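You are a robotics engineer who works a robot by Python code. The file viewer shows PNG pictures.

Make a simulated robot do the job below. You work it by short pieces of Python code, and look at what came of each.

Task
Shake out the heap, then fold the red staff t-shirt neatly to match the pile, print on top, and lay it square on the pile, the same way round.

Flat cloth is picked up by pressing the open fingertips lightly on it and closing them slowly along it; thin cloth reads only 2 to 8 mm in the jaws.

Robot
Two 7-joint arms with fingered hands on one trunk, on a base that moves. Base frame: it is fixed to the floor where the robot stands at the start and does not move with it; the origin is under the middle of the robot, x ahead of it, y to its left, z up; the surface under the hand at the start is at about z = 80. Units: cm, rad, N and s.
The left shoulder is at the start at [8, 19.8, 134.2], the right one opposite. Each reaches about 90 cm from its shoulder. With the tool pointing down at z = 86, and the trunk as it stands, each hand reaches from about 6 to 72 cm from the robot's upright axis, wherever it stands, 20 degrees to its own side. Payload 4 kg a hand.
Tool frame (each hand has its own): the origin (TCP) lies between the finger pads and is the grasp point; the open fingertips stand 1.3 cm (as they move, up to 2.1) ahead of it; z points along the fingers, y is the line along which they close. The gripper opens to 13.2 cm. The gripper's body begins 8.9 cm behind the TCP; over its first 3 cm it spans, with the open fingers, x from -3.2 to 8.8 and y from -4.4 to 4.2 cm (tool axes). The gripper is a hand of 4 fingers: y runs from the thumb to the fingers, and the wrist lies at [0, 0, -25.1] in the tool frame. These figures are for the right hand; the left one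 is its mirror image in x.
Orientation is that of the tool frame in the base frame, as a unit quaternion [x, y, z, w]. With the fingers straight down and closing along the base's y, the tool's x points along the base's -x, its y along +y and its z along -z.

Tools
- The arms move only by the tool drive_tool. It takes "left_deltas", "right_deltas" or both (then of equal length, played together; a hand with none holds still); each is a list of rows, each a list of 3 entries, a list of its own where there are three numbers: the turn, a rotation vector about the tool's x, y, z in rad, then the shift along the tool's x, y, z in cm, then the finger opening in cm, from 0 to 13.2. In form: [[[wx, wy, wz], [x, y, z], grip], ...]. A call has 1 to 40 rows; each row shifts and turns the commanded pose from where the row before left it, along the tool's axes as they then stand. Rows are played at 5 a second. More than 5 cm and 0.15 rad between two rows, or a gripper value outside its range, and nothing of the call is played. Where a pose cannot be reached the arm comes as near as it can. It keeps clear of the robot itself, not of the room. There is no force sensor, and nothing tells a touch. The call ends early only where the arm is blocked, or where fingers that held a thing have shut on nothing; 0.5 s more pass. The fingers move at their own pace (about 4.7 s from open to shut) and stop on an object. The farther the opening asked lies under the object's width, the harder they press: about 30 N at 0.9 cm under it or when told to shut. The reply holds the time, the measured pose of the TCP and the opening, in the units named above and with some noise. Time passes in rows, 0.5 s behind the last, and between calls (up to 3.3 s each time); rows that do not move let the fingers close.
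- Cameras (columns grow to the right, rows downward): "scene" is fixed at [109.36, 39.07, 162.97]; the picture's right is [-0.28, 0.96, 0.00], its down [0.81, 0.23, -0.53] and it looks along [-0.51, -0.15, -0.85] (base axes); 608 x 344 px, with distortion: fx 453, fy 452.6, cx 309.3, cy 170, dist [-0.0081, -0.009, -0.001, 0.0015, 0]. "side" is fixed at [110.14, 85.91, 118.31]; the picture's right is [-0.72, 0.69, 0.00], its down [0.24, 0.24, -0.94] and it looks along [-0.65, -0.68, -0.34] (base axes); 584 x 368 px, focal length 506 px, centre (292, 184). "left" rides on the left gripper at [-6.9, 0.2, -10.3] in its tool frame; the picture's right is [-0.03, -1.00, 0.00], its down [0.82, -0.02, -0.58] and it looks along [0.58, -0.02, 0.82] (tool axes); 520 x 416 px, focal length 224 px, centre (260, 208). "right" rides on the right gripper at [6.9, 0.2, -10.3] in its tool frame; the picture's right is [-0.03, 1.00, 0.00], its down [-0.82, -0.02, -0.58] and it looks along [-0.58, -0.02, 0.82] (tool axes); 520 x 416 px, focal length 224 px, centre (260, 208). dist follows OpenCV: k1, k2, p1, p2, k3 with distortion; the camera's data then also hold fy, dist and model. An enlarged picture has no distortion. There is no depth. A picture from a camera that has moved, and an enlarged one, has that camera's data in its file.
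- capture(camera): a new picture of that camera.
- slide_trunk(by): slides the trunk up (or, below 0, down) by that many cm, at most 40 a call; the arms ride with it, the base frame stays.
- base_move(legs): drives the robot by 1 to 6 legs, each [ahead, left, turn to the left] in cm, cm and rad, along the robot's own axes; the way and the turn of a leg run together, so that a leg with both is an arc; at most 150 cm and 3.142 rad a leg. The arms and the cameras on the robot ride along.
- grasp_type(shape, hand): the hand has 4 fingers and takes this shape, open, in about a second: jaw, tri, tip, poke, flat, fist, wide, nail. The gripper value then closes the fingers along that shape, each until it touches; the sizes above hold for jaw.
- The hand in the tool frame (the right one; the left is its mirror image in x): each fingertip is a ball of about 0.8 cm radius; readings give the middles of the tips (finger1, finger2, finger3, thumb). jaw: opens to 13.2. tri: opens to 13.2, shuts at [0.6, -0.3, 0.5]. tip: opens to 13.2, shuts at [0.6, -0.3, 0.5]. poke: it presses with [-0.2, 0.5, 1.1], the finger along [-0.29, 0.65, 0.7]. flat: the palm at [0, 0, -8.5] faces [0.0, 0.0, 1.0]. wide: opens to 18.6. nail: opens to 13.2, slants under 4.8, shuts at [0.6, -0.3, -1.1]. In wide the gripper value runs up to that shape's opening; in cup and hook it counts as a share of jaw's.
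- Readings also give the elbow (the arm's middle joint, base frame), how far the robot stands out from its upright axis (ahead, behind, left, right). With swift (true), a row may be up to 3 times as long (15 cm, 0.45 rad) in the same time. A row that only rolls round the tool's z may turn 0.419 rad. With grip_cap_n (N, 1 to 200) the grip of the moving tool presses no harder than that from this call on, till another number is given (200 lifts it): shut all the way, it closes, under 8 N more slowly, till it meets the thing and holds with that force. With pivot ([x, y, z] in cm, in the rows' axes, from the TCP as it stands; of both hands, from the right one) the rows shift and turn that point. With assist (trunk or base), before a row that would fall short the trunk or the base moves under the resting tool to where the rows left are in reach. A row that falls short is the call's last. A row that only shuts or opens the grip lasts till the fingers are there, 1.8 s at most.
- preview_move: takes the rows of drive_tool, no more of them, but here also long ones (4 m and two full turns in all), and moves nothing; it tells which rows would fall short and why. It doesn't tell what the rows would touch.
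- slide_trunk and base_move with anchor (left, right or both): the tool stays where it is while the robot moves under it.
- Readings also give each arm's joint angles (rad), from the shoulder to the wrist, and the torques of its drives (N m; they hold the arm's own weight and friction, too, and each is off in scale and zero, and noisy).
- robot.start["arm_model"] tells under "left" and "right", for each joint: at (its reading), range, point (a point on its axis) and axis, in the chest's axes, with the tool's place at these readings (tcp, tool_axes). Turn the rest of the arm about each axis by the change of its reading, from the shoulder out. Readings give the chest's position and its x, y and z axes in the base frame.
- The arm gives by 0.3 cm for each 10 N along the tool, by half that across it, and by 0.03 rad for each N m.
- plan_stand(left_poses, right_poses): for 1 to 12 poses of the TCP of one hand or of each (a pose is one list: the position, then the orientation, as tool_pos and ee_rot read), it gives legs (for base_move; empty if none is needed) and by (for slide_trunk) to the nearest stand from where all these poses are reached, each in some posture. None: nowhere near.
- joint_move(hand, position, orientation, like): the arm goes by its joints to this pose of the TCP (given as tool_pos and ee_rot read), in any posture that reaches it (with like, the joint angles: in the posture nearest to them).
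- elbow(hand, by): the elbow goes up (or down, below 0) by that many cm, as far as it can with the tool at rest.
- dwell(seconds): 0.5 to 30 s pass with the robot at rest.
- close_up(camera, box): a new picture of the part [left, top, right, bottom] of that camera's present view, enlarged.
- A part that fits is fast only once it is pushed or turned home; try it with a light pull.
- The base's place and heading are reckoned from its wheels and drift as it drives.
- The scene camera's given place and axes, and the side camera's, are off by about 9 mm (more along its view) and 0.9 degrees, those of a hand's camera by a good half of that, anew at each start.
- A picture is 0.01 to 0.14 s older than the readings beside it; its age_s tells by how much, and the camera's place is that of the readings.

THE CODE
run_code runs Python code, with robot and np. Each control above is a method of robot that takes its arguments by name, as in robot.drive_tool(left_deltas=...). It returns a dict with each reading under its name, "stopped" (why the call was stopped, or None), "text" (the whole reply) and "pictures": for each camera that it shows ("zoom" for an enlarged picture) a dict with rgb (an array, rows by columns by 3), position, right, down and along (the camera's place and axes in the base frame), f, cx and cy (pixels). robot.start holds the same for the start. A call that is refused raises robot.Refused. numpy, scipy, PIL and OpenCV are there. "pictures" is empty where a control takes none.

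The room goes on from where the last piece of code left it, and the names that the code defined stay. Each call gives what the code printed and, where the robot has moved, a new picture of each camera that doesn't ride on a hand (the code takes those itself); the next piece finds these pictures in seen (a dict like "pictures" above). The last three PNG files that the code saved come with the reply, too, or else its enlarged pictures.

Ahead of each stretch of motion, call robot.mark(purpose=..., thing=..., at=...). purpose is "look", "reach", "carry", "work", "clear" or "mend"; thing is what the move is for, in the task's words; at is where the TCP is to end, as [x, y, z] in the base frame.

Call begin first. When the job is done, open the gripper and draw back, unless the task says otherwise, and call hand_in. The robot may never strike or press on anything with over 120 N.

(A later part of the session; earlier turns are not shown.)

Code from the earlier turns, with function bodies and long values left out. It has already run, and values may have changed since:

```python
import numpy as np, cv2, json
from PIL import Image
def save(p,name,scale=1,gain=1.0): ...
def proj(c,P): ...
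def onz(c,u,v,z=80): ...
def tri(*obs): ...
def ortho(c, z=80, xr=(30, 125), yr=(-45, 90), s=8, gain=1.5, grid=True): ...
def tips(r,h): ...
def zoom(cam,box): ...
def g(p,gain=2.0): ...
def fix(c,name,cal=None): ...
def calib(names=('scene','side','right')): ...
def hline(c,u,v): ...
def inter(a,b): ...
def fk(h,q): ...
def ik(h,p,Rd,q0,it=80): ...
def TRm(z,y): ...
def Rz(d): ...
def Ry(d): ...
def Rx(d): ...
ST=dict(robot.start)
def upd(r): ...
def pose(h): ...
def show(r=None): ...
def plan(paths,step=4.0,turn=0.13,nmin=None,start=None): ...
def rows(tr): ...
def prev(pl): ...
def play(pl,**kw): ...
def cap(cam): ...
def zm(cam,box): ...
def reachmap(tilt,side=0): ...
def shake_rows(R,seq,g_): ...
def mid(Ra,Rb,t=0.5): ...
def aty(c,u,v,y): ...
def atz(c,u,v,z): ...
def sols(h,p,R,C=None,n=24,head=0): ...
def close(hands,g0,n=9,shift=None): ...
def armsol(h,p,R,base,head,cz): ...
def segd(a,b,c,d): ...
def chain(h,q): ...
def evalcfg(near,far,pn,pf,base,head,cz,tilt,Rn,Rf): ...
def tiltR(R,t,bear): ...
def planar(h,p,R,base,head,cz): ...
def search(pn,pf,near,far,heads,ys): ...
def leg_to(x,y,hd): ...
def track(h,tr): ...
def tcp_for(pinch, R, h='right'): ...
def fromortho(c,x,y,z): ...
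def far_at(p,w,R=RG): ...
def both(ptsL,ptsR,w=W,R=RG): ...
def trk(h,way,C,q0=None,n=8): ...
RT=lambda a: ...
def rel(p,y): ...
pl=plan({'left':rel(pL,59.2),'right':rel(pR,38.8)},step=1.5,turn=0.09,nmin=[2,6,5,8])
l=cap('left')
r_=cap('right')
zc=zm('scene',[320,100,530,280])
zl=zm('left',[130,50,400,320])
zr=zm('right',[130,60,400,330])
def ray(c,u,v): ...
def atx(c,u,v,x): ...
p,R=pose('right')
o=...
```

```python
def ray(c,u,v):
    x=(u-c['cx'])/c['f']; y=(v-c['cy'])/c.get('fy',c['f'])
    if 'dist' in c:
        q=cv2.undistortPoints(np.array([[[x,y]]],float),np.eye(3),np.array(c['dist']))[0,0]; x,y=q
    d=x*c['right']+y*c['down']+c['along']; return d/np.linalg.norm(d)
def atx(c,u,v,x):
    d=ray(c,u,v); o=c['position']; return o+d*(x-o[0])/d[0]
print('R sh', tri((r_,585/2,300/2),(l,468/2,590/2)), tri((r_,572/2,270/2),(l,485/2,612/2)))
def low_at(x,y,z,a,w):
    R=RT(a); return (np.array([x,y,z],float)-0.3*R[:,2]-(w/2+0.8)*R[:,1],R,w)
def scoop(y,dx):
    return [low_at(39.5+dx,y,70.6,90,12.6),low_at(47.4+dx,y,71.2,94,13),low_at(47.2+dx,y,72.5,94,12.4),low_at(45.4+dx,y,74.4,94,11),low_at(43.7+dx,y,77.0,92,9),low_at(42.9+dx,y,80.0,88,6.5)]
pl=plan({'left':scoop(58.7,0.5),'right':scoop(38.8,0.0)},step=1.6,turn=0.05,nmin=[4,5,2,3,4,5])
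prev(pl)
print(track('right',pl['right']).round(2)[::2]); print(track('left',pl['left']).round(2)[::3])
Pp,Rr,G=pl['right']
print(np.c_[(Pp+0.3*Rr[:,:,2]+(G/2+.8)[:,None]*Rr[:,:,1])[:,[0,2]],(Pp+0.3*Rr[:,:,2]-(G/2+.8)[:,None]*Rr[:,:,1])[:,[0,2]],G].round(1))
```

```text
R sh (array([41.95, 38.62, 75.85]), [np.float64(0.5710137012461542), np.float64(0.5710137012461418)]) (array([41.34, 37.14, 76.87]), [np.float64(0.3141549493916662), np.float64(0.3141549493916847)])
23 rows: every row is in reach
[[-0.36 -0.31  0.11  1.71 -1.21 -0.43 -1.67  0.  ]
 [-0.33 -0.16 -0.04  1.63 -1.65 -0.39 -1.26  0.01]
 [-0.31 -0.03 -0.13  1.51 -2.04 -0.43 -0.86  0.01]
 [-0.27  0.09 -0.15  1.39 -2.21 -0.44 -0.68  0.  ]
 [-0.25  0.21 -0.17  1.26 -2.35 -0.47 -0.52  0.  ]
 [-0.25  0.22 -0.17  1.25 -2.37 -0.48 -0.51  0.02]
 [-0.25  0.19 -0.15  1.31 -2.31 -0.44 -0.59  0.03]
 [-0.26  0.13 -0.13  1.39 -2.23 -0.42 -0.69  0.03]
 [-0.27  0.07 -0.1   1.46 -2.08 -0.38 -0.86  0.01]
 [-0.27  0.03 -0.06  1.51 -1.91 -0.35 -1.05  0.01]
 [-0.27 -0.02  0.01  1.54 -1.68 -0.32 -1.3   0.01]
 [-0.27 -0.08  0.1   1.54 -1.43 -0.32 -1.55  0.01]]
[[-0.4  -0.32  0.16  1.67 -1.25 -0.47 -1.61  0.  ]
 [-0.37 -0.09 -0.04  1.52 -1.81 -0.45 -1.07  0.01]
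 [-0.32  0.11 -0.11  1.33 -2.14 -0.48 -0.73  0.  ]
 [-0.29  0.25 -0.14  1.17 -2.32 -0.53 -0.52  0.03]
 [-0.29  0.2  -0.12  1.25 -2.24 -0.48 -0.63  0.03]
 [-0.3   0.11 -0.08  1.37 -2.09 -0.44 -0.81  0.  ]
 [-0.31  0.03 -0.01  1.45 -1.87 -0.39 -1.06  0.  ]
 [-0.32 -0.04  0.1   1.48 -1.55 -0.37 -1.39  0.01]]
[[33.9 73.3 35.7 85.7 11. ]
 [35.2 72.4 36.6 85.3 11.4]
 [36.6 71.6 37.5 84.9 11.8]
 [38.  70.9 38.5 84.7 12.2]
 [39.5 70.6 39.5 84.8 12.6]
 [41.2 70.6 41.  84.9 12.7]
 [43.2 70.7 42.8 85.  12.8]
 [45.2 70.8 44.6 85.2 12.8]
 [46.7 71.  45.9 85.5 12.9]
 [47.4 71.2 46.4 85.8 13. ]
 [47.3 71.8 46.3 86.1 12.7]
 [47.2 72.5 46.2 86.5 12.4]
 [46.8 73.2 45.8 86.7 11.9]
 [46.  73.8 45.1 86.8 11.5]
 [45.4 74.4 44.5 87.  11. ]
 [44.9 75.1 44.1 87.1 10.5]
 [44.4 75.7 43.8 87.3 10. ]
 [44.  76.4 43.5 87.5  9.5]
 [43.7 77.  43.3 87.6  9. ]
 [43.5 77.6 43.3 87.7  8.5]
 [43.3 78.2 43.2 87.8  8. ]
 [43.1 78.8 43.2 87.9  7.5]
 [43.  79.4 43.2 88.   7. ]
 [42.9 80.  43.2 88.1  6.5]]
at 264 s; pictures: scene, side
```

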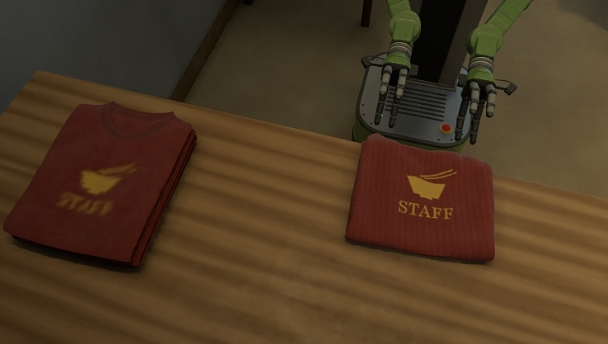

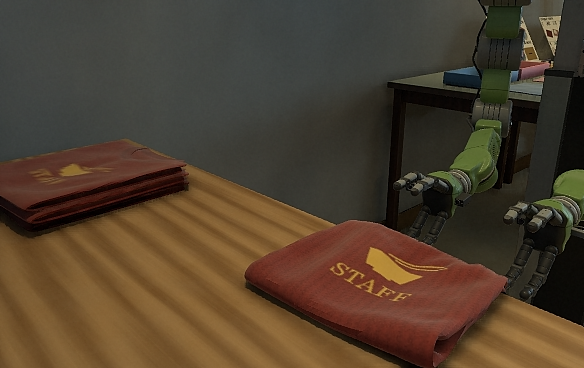

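```python
pl=plan({'left':scoop(58.7,0.5),'right':scoop(38.9,0.0)},step=1.6,turn=0.05,nmin=[4,5,2,3,4,5])
robot.mark(purpose='reach',thing='red staff t-shirt (hem and shoulders together)',at=pl['right'][0][-1].tolist())
play(pl); show(ST)
l=cap('left'); r_=cap('right')
save(l,'a_l.png',2,1.4); save(r_,'a_r.png',2,1.4)
z=zm('side',[340,170,560,340]); save(z,'a_z.png',2,1.6)
print(tips(ST,'left').round(1),tips(ST,'right').round(1))
```

```text
t 269.0 base [-22.01, 49.26, -0.002] chest z 121.45
left [43.28 58.7  83.99] z [ 1.   -0.   -0.04] y [-0.04 -0.   -1.  ] w 6.19 q [-0.319, -0.136, 0.257, 1.452, -1.342, -0.37, -1.604] elb [-10.9, 68.4, 88.6]
right [42.75 38.85 84.04] z [ 1.    0.   -0.04] y [-0.04 -0.01 -1.  ] w 6.05 q [-0.274, -0.159, 0.237, 1.497, -1.335, -0.319, -1.648] elb [-11.9, 30.5, 88.4]
[[43.6 60.4 80.1]
 [43.6 56.9 80.1]
 [43.9 56.8 87.7]
 [44.  60.6 87.9]] [[43.1 37.  80.4]
 [43.1 40.6 80.4]
 [43.4 40.7 87.6]
 [43.4 37.  88. ]]
at 270 s; pictures: scene, side, a_l.png, a_r.png, a_z.png
```

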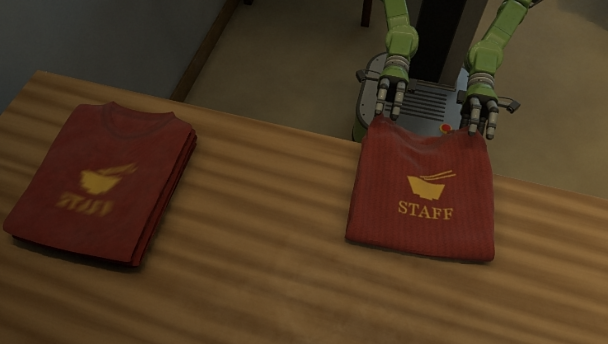

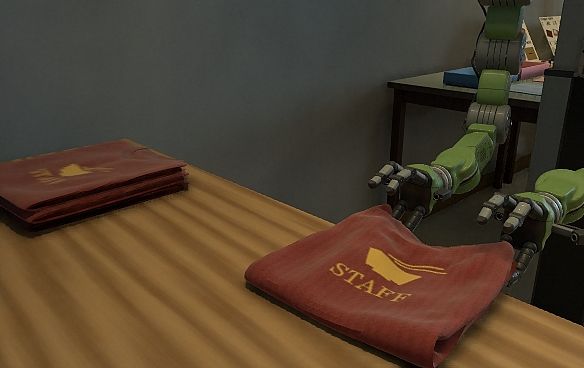

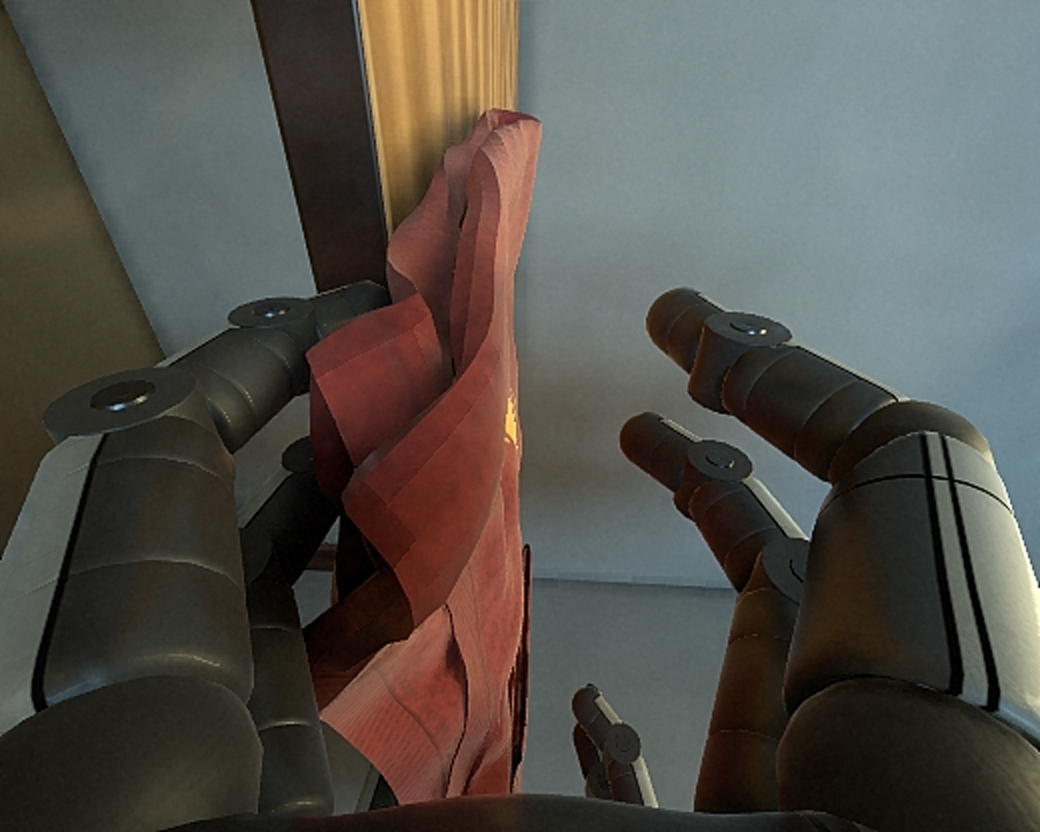

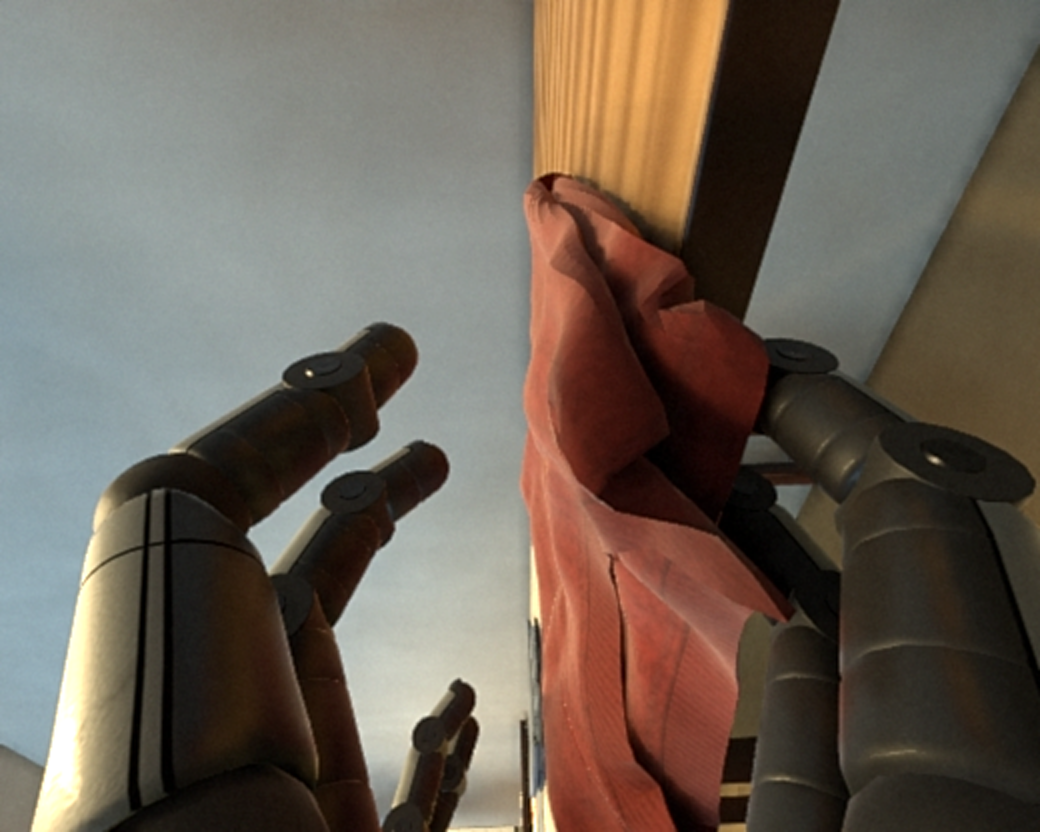

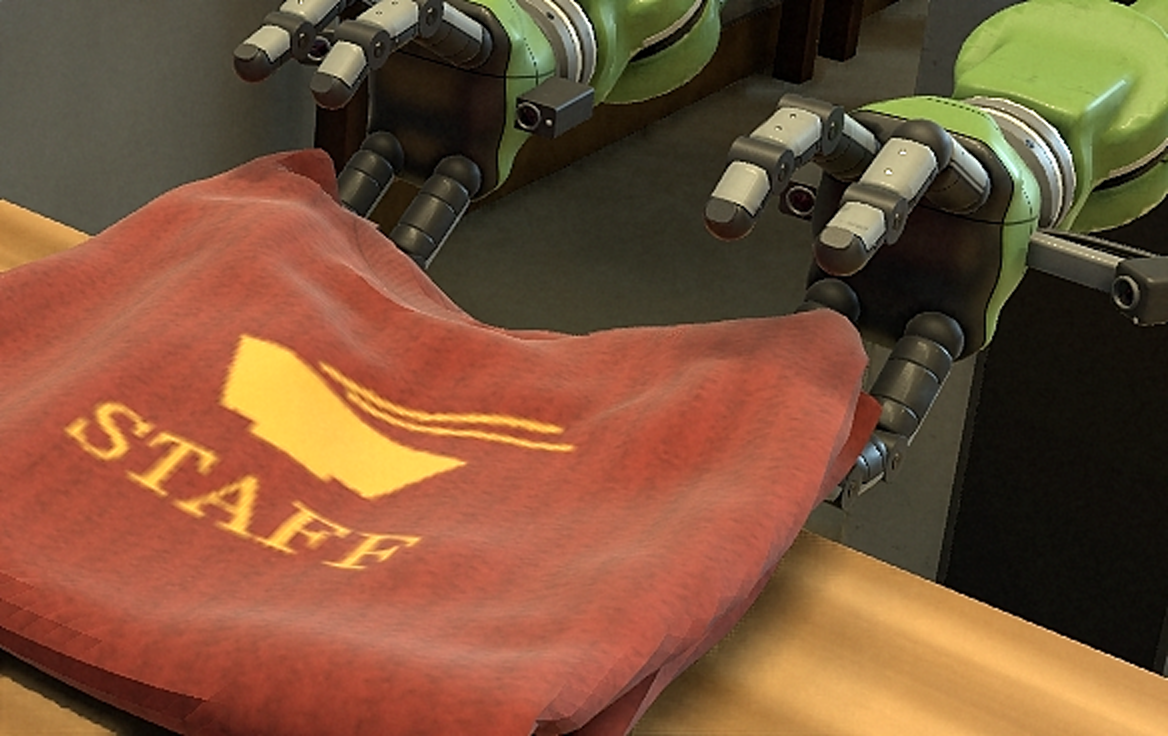

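```python
for y in (61.6,61.2,60.8):
    print('L',y,[np.round(aty(l,u/2,v/2,y),1).tolist() for u,v in [(308,352),(420,295),(395,300),(390,260)]])
for y in (60,59.3,58.6):
    print('Lsh',y,np.round(aty(l,343/2,497/2,y),1))
for y in (35.4,35.8,36.2):
    print('R',y,[np.round(aty(r_,u/2,v/2,y),1).tolist() for u,v in [(768,352),(705,303),(660,310),(690,280)]])
for y in (36.5,37,37.5):
    print('Rsh',y,np.round(aty(r_,667/2,432/2,y),1))
zl=zm('left',[100,100,300,330]); save(zl,'a_zl.png',2,1.8)
zr=zm('right',[240,110,440,340]); save(zr,'a_zr.png',2,2.0)
zc=zm('scene',[320,80,540,280]); o=ortho(zc,z=83,xr=(30,78),yr=(28,72),s=20,gain=1.8); Image.fromarray(o).save('a_o.png')
```

```text
L 61.6 [[40.6, 61.6, 79.8], [43.8, 61.6, 81.3], [43.4, 61.6, 80.8], [46.6, 61.6, 79.7]]
L 61.2 [[41.3, 61.2, 79.4], [44.9, 61.2, 81.0], [44.4, 61.2, 80.4], [47.9, 61.2, 79.3]]
L 60.8 [[42.1, 60.8, 79.0], [45.9, 60.8, 80.7], [45.4, 60.8, 80.1], [49.2, 60.8, 78.9]]
Lsh 60 [38.4 60.  81. ]
Lsh 59.3 [39.  59.3 80.6]
Lsh 58.6 [39.7 58.6 80.2]
R 35.4 [[39.5, 35.4, 80.5], [41.7, 35.4, 80.7], [41.4, 35.4, 81.8], [43.2, 35.4, 80.5]]
R 35.8 [[40.3, 35.8, 80.0], [42.8, 35.8, 80.3], [42.4, 35.8, 81.4], [44.4, 35.8, 80.0]]
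R 36.2 [[41.0, 36.2, 79.5], [43.8, 36.2, 79.8], [43.4, 36.2, 81.1], [45.6, 36.2, 79.6]]
Rsh 36.5 [38.8 36.5 82.2]
Rsh 37 [39.5 37.  81.9]
Rsh 37.5 [40.1 37.5 81.6]
at 270 s; pictures: a_zl.png, a_zr.png, a_o.png
```

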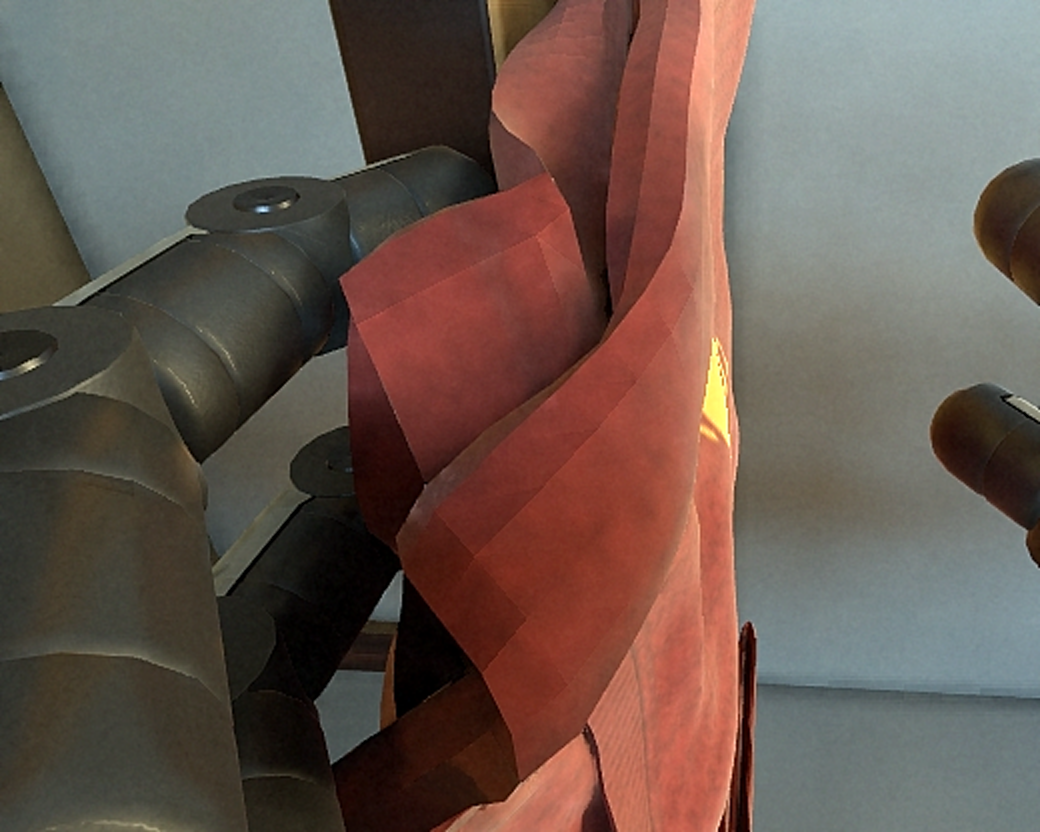

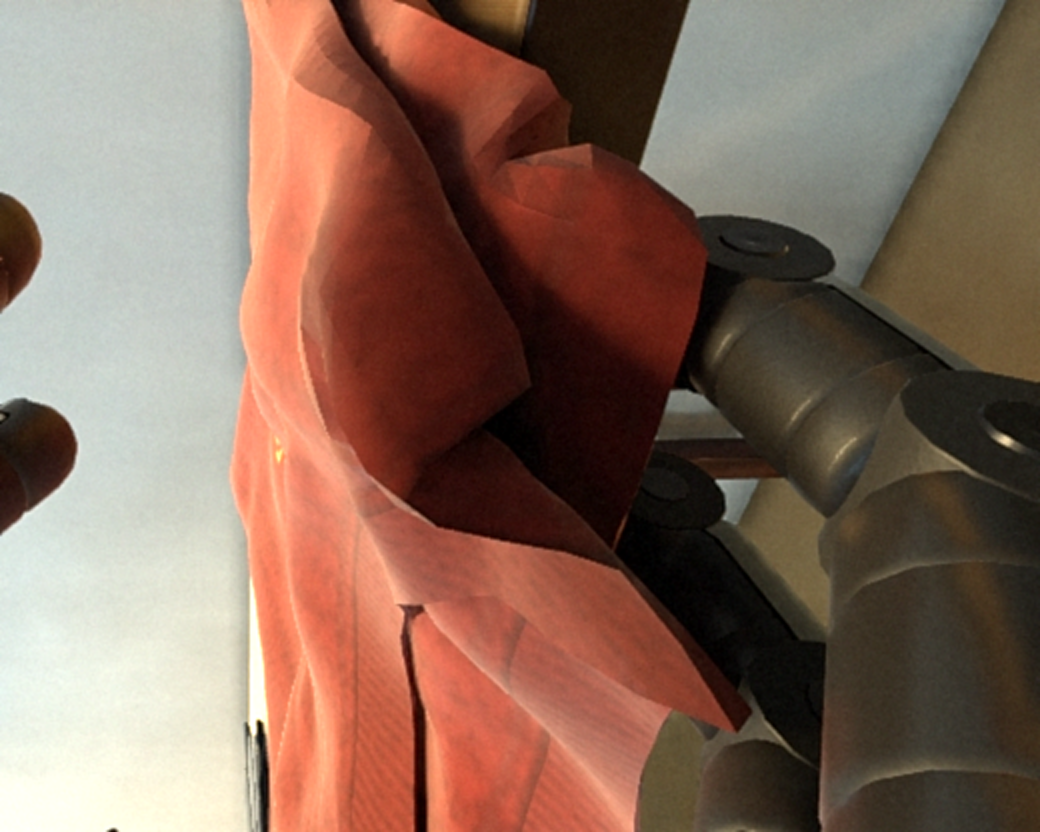

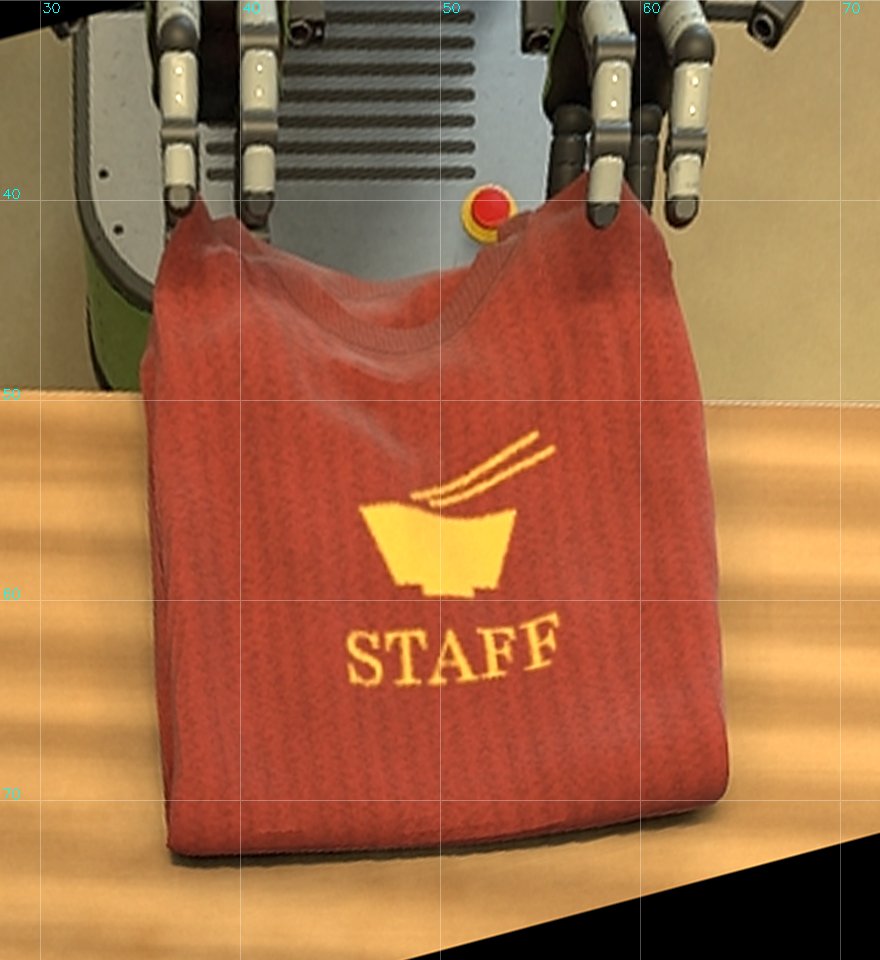

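```python
def shut(y,x):
    return [low_at(x-0.25,y,80.7,87,4.3),low_at(x-0.5,y,81.3,85,2.0),low_at(x-0.5,y,81.6,84,0.0),low_at(x-0.5,y,81.6,84,0.0)]
pl=plan({'left':shut(58.7,43.4),'right':shut(38.85,42.9)},step=1.6,turn=0.05,nmin=[5,5,5,2])
if prev(pl):
    robot.mark(purpose='reach',thing='red staff t-shirt (close on hem and shoulders)',at=pl['right'][0][-1].tolist())
    play(pl); show(ST)
    l=cap('left'); r_=cap('right')
    save(l,'a_l.png',2,1.4); save(r_,'a_r.png',2,1.6)
    zc=zm('scene',[320,80,540,280]); o=ortho(zc,z=83,xr=(30,78),yr=(28,72),s=20,gain=1.8); Image.fromarray(o).save('a_o.png')
    print(tips(ST,'left').round(1),tips(ST,'right').round(1))
```

```text
17 rows: every row is in reach
t 273.4 base [-22.01, 49.26, -0.002] chest z 121.45
left [42.73 58.76 82.51] z [ 1.    0.01 -0.1 ] y [-0.1  0.  -1. ] w 1.5 q [-0.33, -0.182, 0.326, 1.419, -1.196, -0.401, -1.731] elb [-11.3, 68.4, 88.8]
right [42.18 38.86 82.38] z [ 0.99  0.   -0.1 ] y [-0.1   0.   -0.99] w 1.56 q [-0.278, -0.222, 0.342, 1.445, -1.141, -0.339, -1.81] elb [-12.3, 30.4, 88.8]
[[42.8 60.5 81.8]
 [42.9 57.  81.5]
 [43.3 56.9 83.4]
 [43.  60.7 83.4]] [[42.3 37.1 81.6]
 [42.3 40.7 81.4]
 [42.5 40.6 83.3]
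 [42.5 36.9 83.3]]
at 274 s; pictures: scene, side, a_l.png, a_r.png, a_o.png
```

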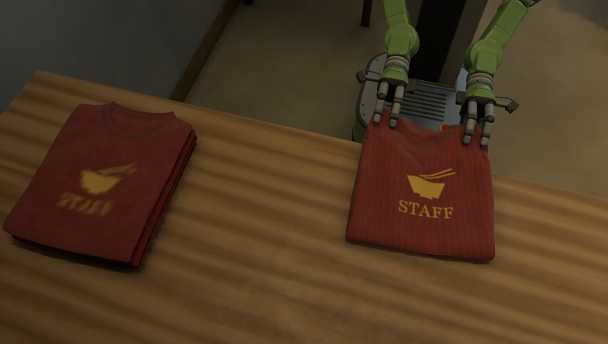

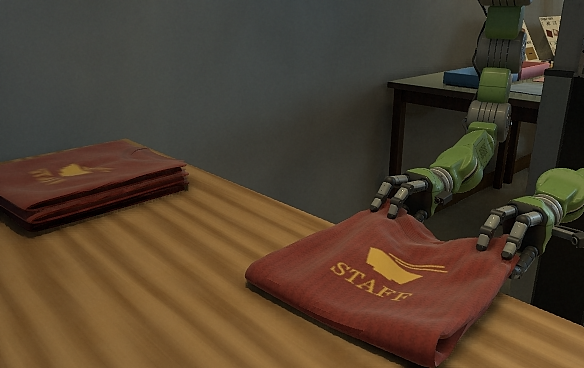

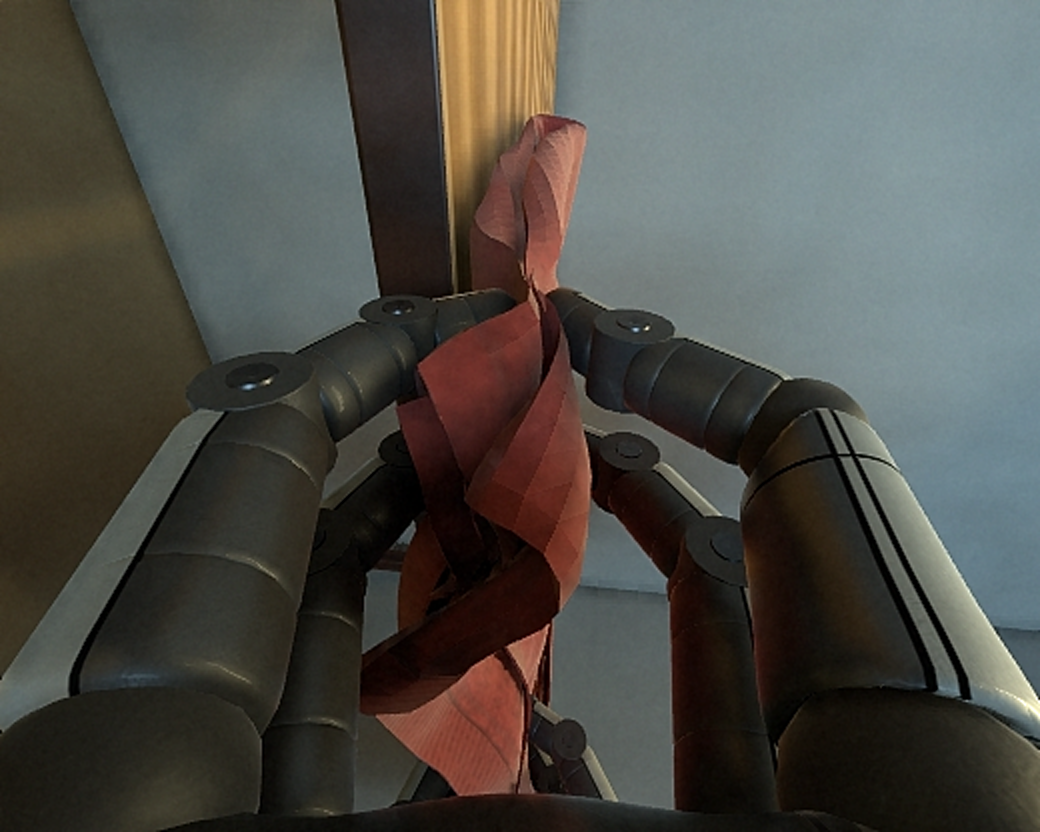

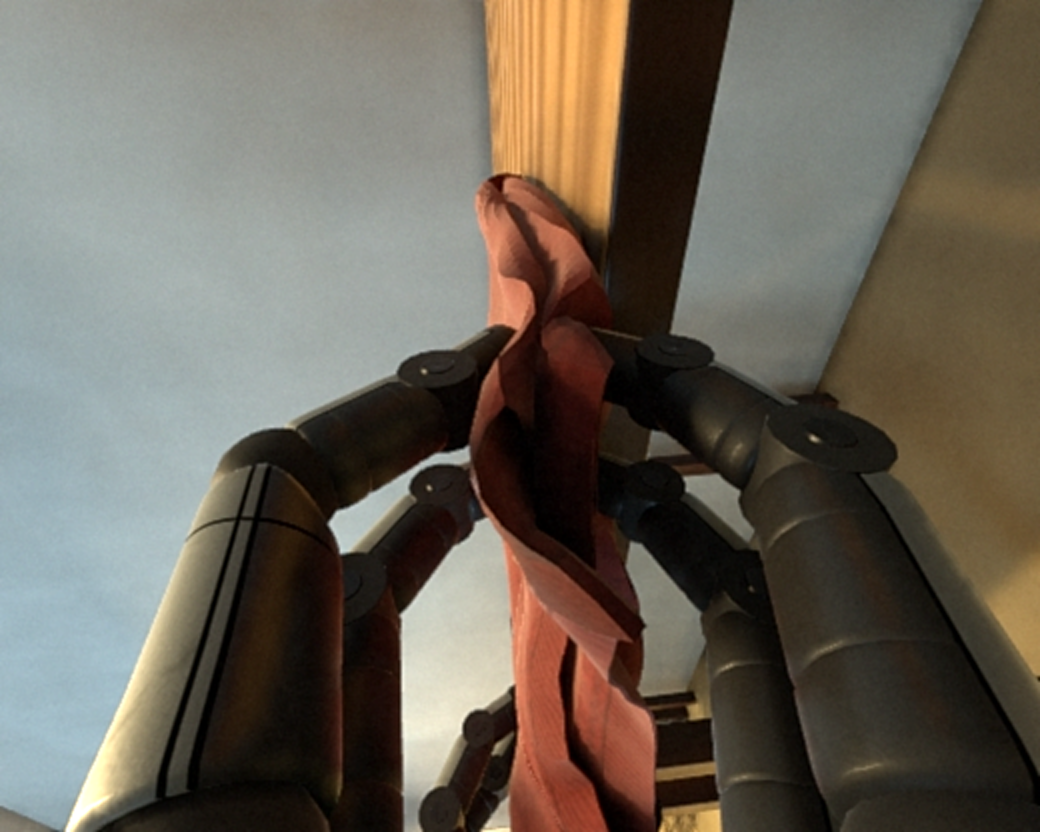

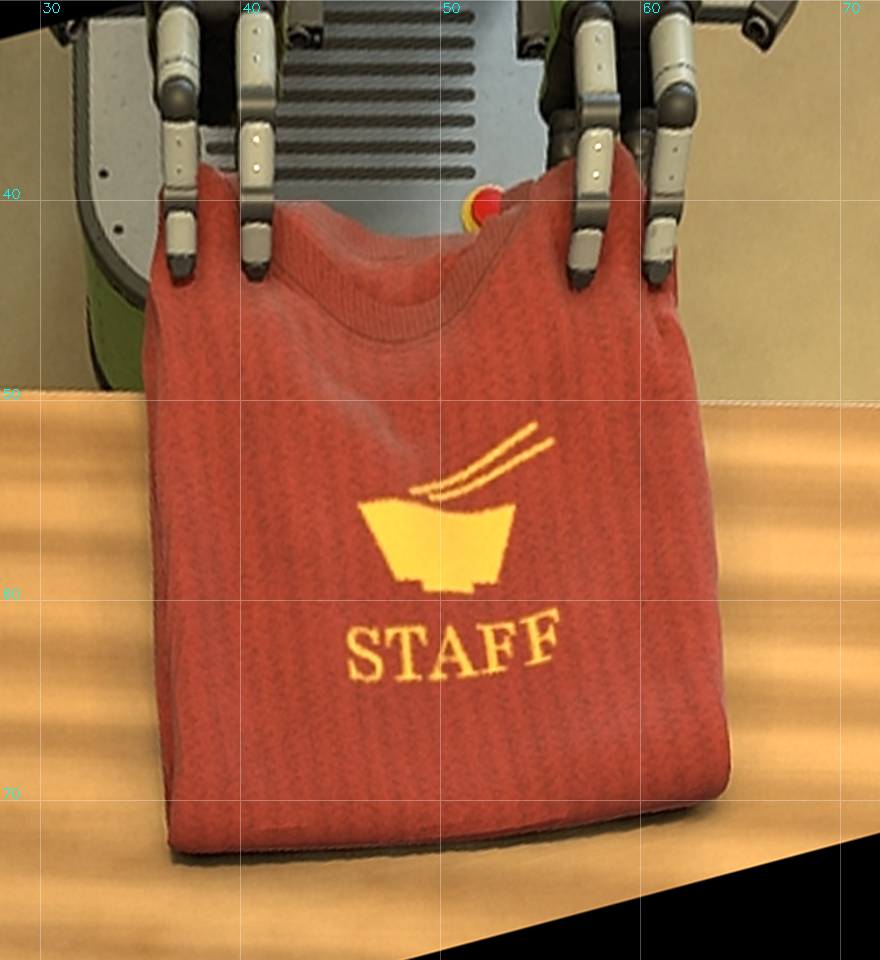

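```python
wl=[([44.5,59.1,87.5],RT(78),0),([53,59.5,98],RT(62),0)]
wr=[([44.0,38.6,88.0],RT(78),0),([53,38.4,99.8],RT(62),0)]
pl=plan({'left':wl,'right':wr},step=1.7,turn=0.05)
print(track('right',pl['right']).round(2)[::3])
if prev(pl):
    robot.mark(purpose='carry',thing='red staff t-shirt (folded)',at=wr[-1][0])
    play(pl); show(ST)
    l=cap('left'); r_=cap('right')
    save(l,'a_l.png',2,1.4); save(r_,'a_r.png',2,1.6)
    z=zm('side',[280,110,560,360]); save(z,'a_z.png',2,1.6)
```

```text
[[-0.28 -0.21  0.34  1.44 -1.14 -0.34 -1.81  0.  ]
 [-0.26 -0.37  0.74  1.32 -0.57 -0.47 -2.32  0.  ]
 [-0.24 -0.36  0.94  1.26 -0.25 -0.69 -2.54  0.  ]
 [-0.22 -0.25  1.04  1.16 -0.05 -0.91 -2.61  0.  ]
 [-0.2  -0.05  1.09  1.    0.08 -1.11 -2.63  0.  ]]
13 rows: every row is in reach
t 277.1 base [-22.01, 49.26, -0.002] chest z 121.65
left [52.99 59.5  98.02] z [ 0.88 -0.   -0.47] y [-0.47 -0.   -0.88] w 1.39 q [-0.216, 0.089, 0.874, 1.117, 0.112, -1.199, -2.594] elb [2.8, 65.7, 98.3]
right [52.97 38.4  99.84] z [ 0.89 -0.01 -0.46] y [-0.46  0.   -0.89] w 1.43 q [-0.192, 0.15, 0.764, 1.25, 0.157, -1.283, -2.601] elb [3.6, 33.3, 97.7]
at 278 s; pictures: scene, side, a_l.png, a_r.png, a_z.png
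```

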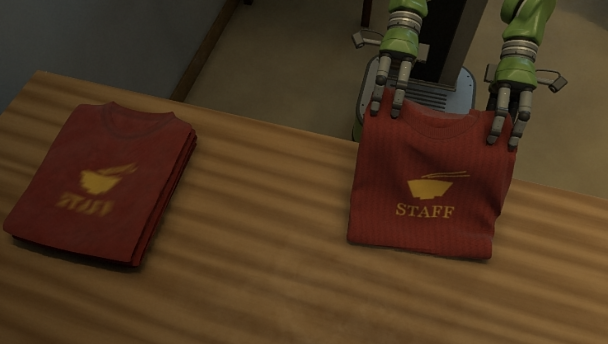

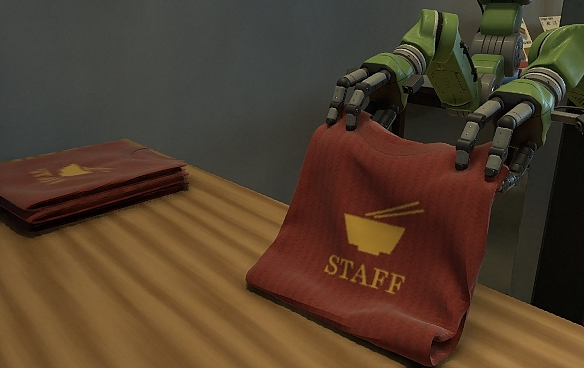

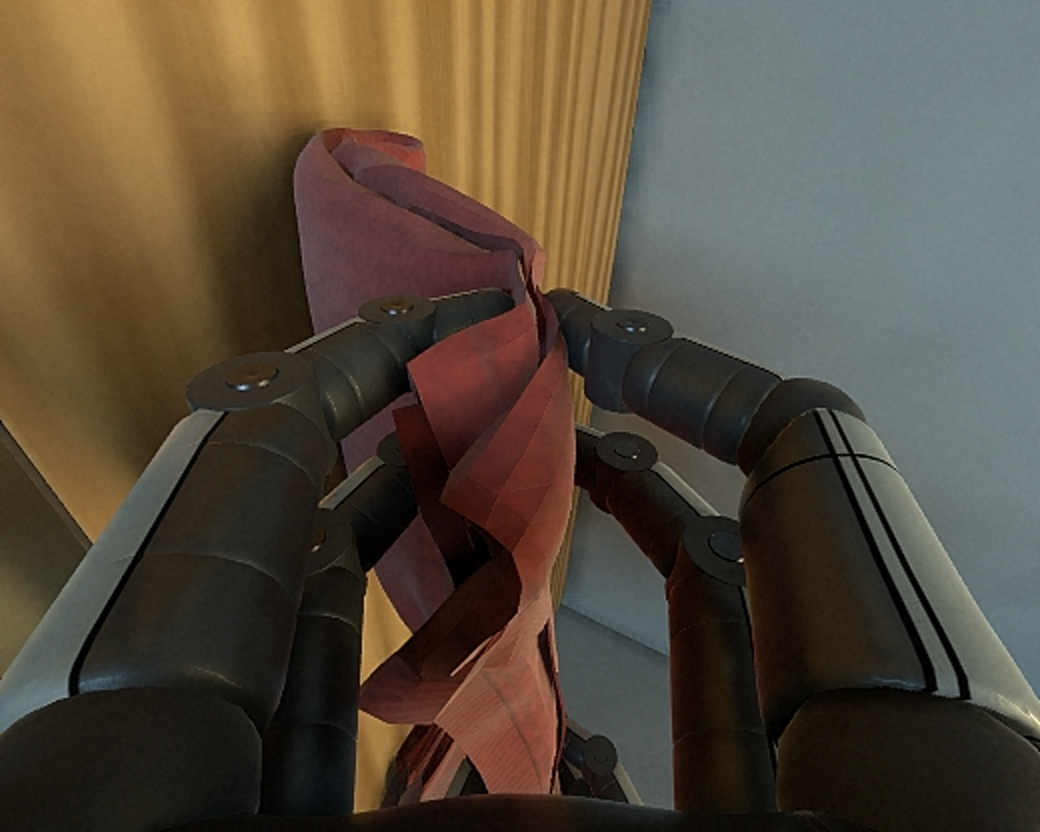

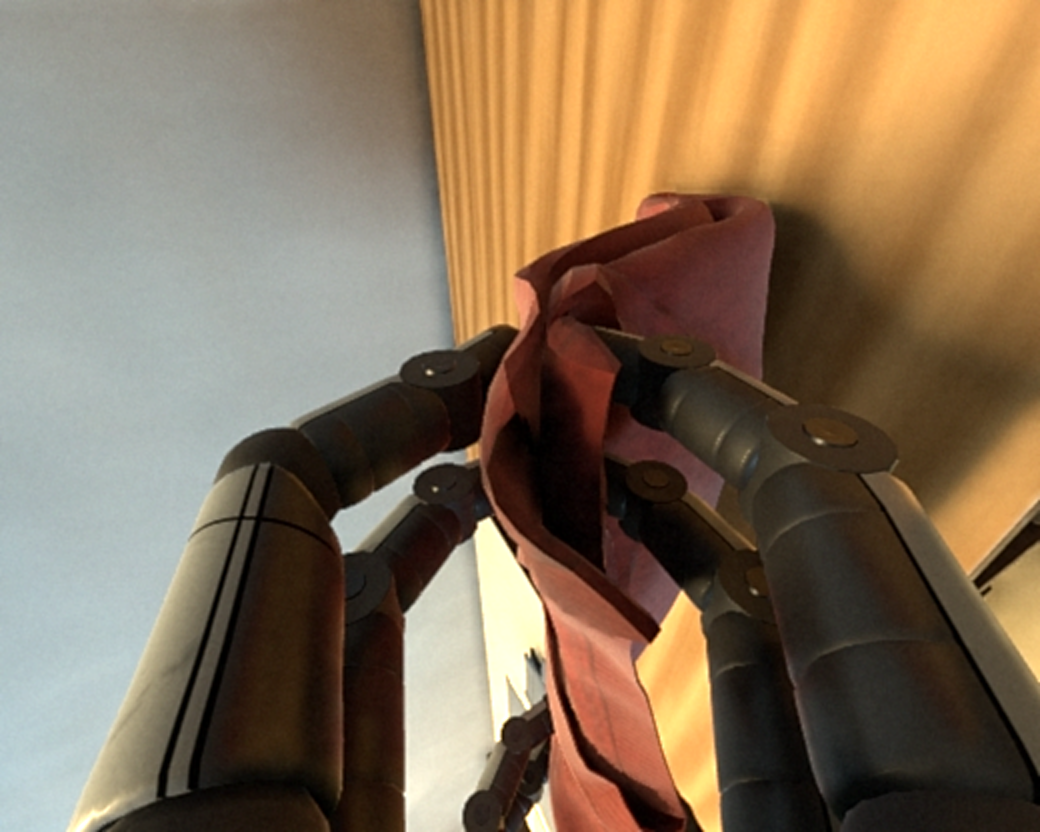

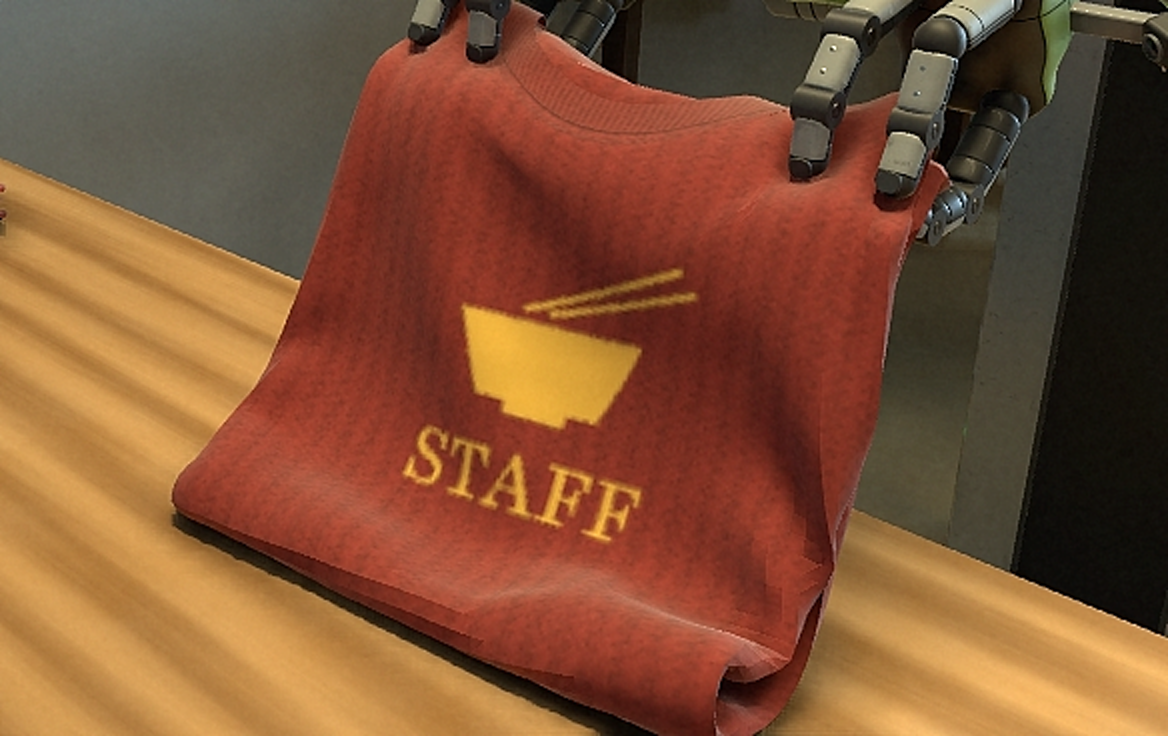

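```python
robot.mark(purpose='carry',thing='red staff t-shirt (folded)',at=[53,38.4,120.5])
r=upd(robot.slide_trunk(by=20.5)); print(r['stopped']); show(ST)
l=cap('left'); r_=cap('right')
save(l,'a_l.png',2,1.4); save(r_,'a_r.png',2,1.6)
z=zm('side',[280,10,584,330]); save(z,'a_z.png',2,1.6)
```

```text
None
t 281.1 base [-22.01, 49.26, -0.002] chest z 142.11
left [ 53.14  59.56 118.34] z [ 0.88 -0.   -0.47] y [-0.47 -0.   -0.88] w 1.39 q [-0.215, 0.089, 0.876, 1.112, 0.112, -1.196, -2.595] elb [2.8, 65.7, 118.8]
right [ 53.06  38.35 120.2 ] z [ 0.88 -0.01 -0.47] y [-0.47  0.   -0.88] w 1.43 q [-0.19, 0.145, 0.773, 1.241, 0.157, -1.279, -2.602] elb [3.5, 33.3, 118.2]
at 282 s; pictures: scene, side, a_l.png, a_r.png, a_z.png
```

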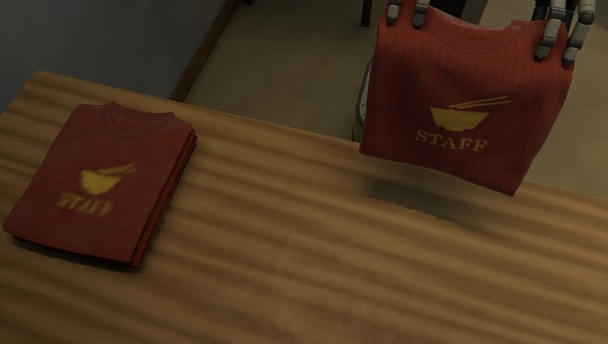

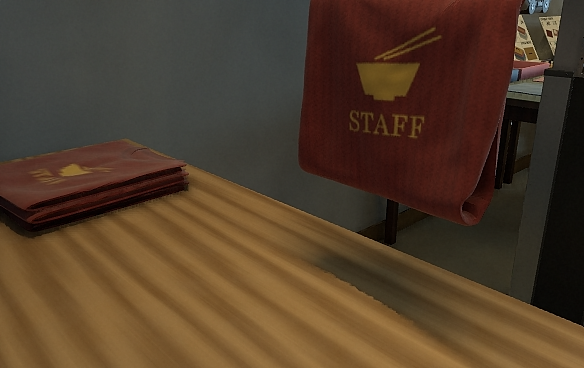

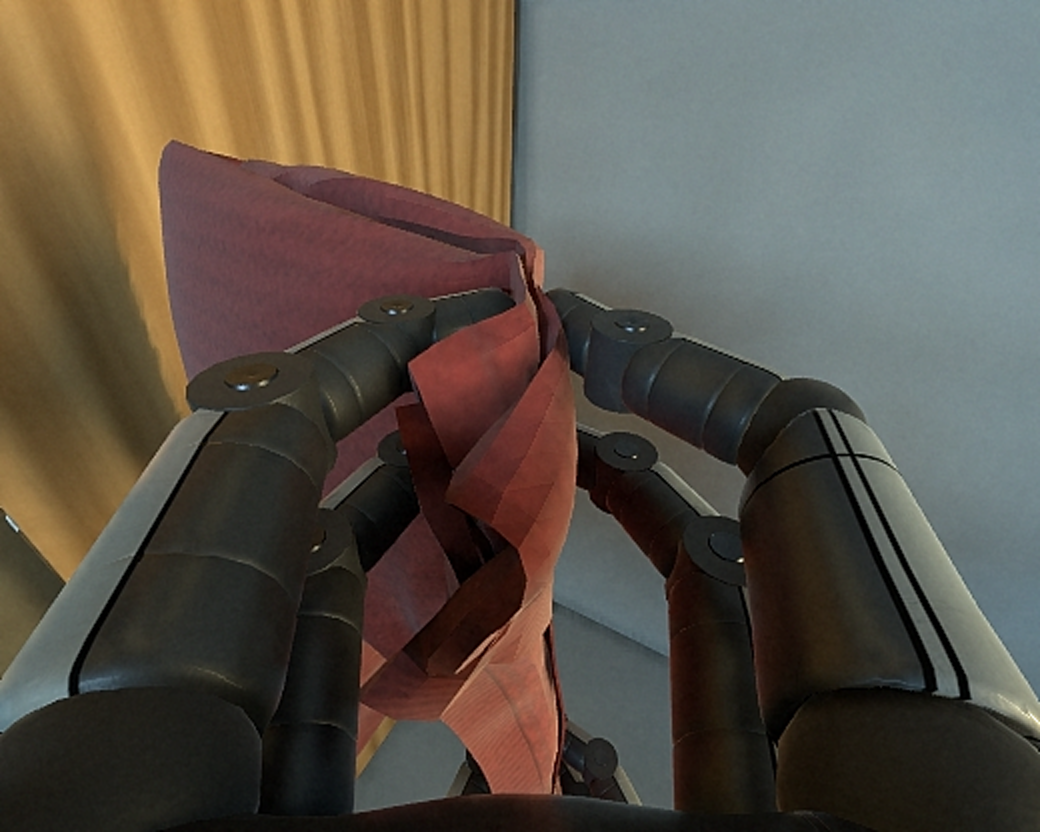

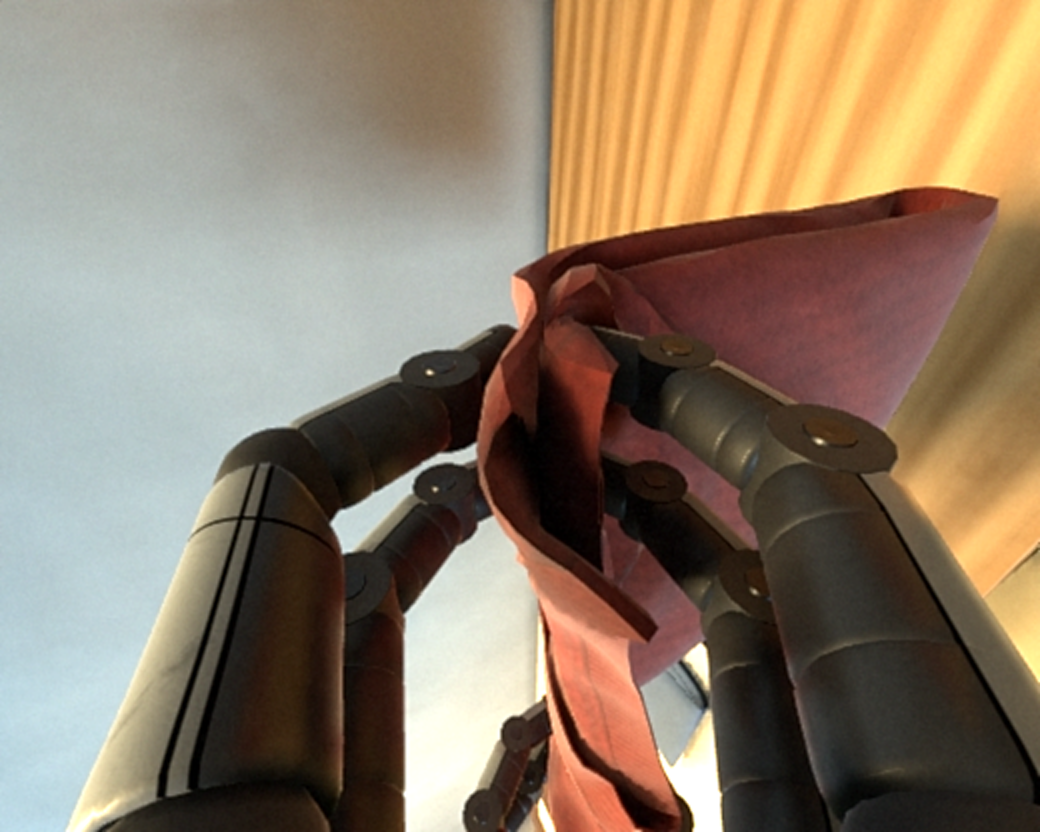

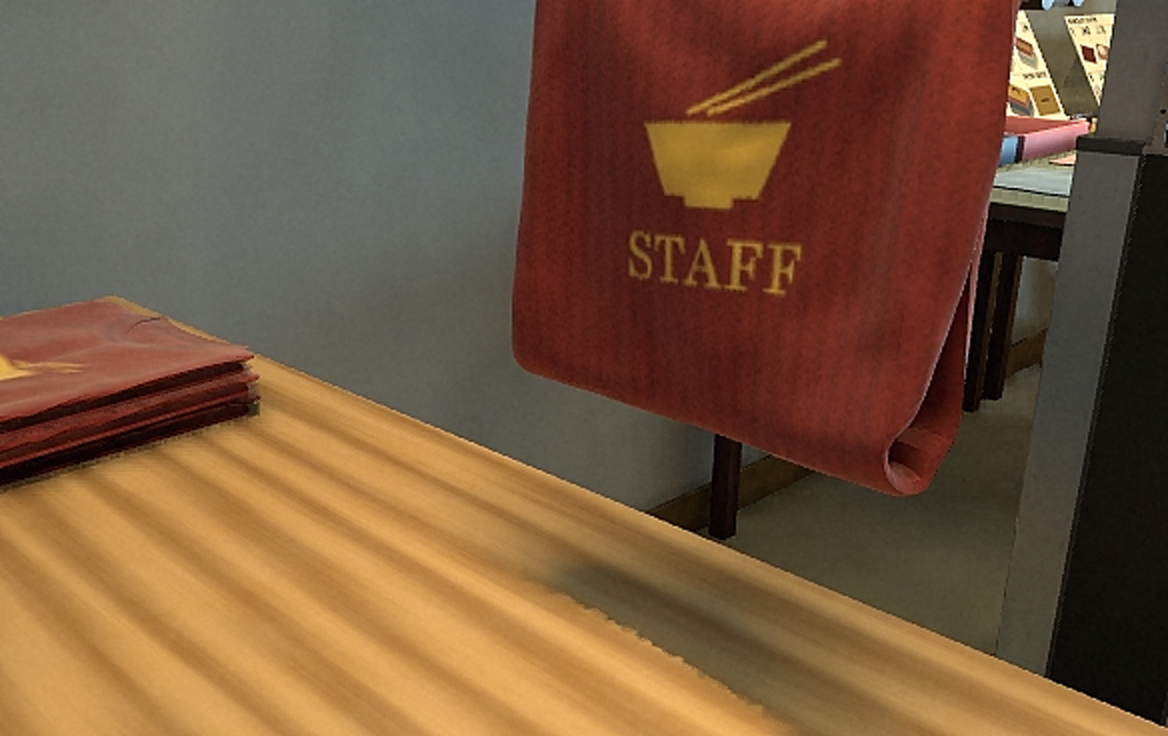

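```python
c=cap('scene'); s=cap('side')
print('R bottom',tri((c,360,152),(s,300,168)))
print('L bottom',tri((c,513,195),(s,468,224)))
print('R bottom hand',tri((r_,997/2,200/2),(s,300,168)), 'L',tri((l,172/2,142/2),(s,478,222)))
for h in ('left','right'):
    T=tips(ST,h); print(h,T.round(1).tolist(), proj(c,T).round(0).tolist())
zc=zm('scene',[340,0,600,210]); save(zc,'a_zc.png',2,1.8)
zp=zm('scene',[0,80,220,290]); o=ortho(zp,z=85.3,xr=(45,95),yr=(-38,10),s=20,gain=2.0); Image.fromarray(o).save('a_o.png')
```

```text
R bottom (array([60.12, 35.77, 94.44]), [np.float64(0.09131965920831059), np.float64(0.09131965920829568)])
L bottom (array([62.55, 63.24, 95.19]), [np.float64(0.056638517415205765), np.float64(0.0566385174151939)])
R bottom hand (array([56.51, 34.48, 92.98]), [np.float64(1.753200360805023), np.float64(1.7532003608050146)]) L (array([59.56, 63.62, 94.36]), [np.float64(0.5956639370807997), np.float64(0.5956639370808166)])
left [[53.0, 61.3, 117.5], [52.9, 57.8, 117.3], [53.7, 57.8, 119.0], [53.7, 61.5, 119.0]] [[561.0, 59.0], [534.0, 55.0], [539.0, 50.0], [567.0, 55.0]]
right [[52.9, 36.5, 119.3], [52.9, 40.1, 119.1], [53.6, 40.2, 120.8], [53.7, 36.4, 121.0]] [[391.0, 18.0], [415.0, 23.0], [417.0, 17.0], [390.0, 12.0]]
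at 283 s; pictures: a_zc.png, a_o.png
```

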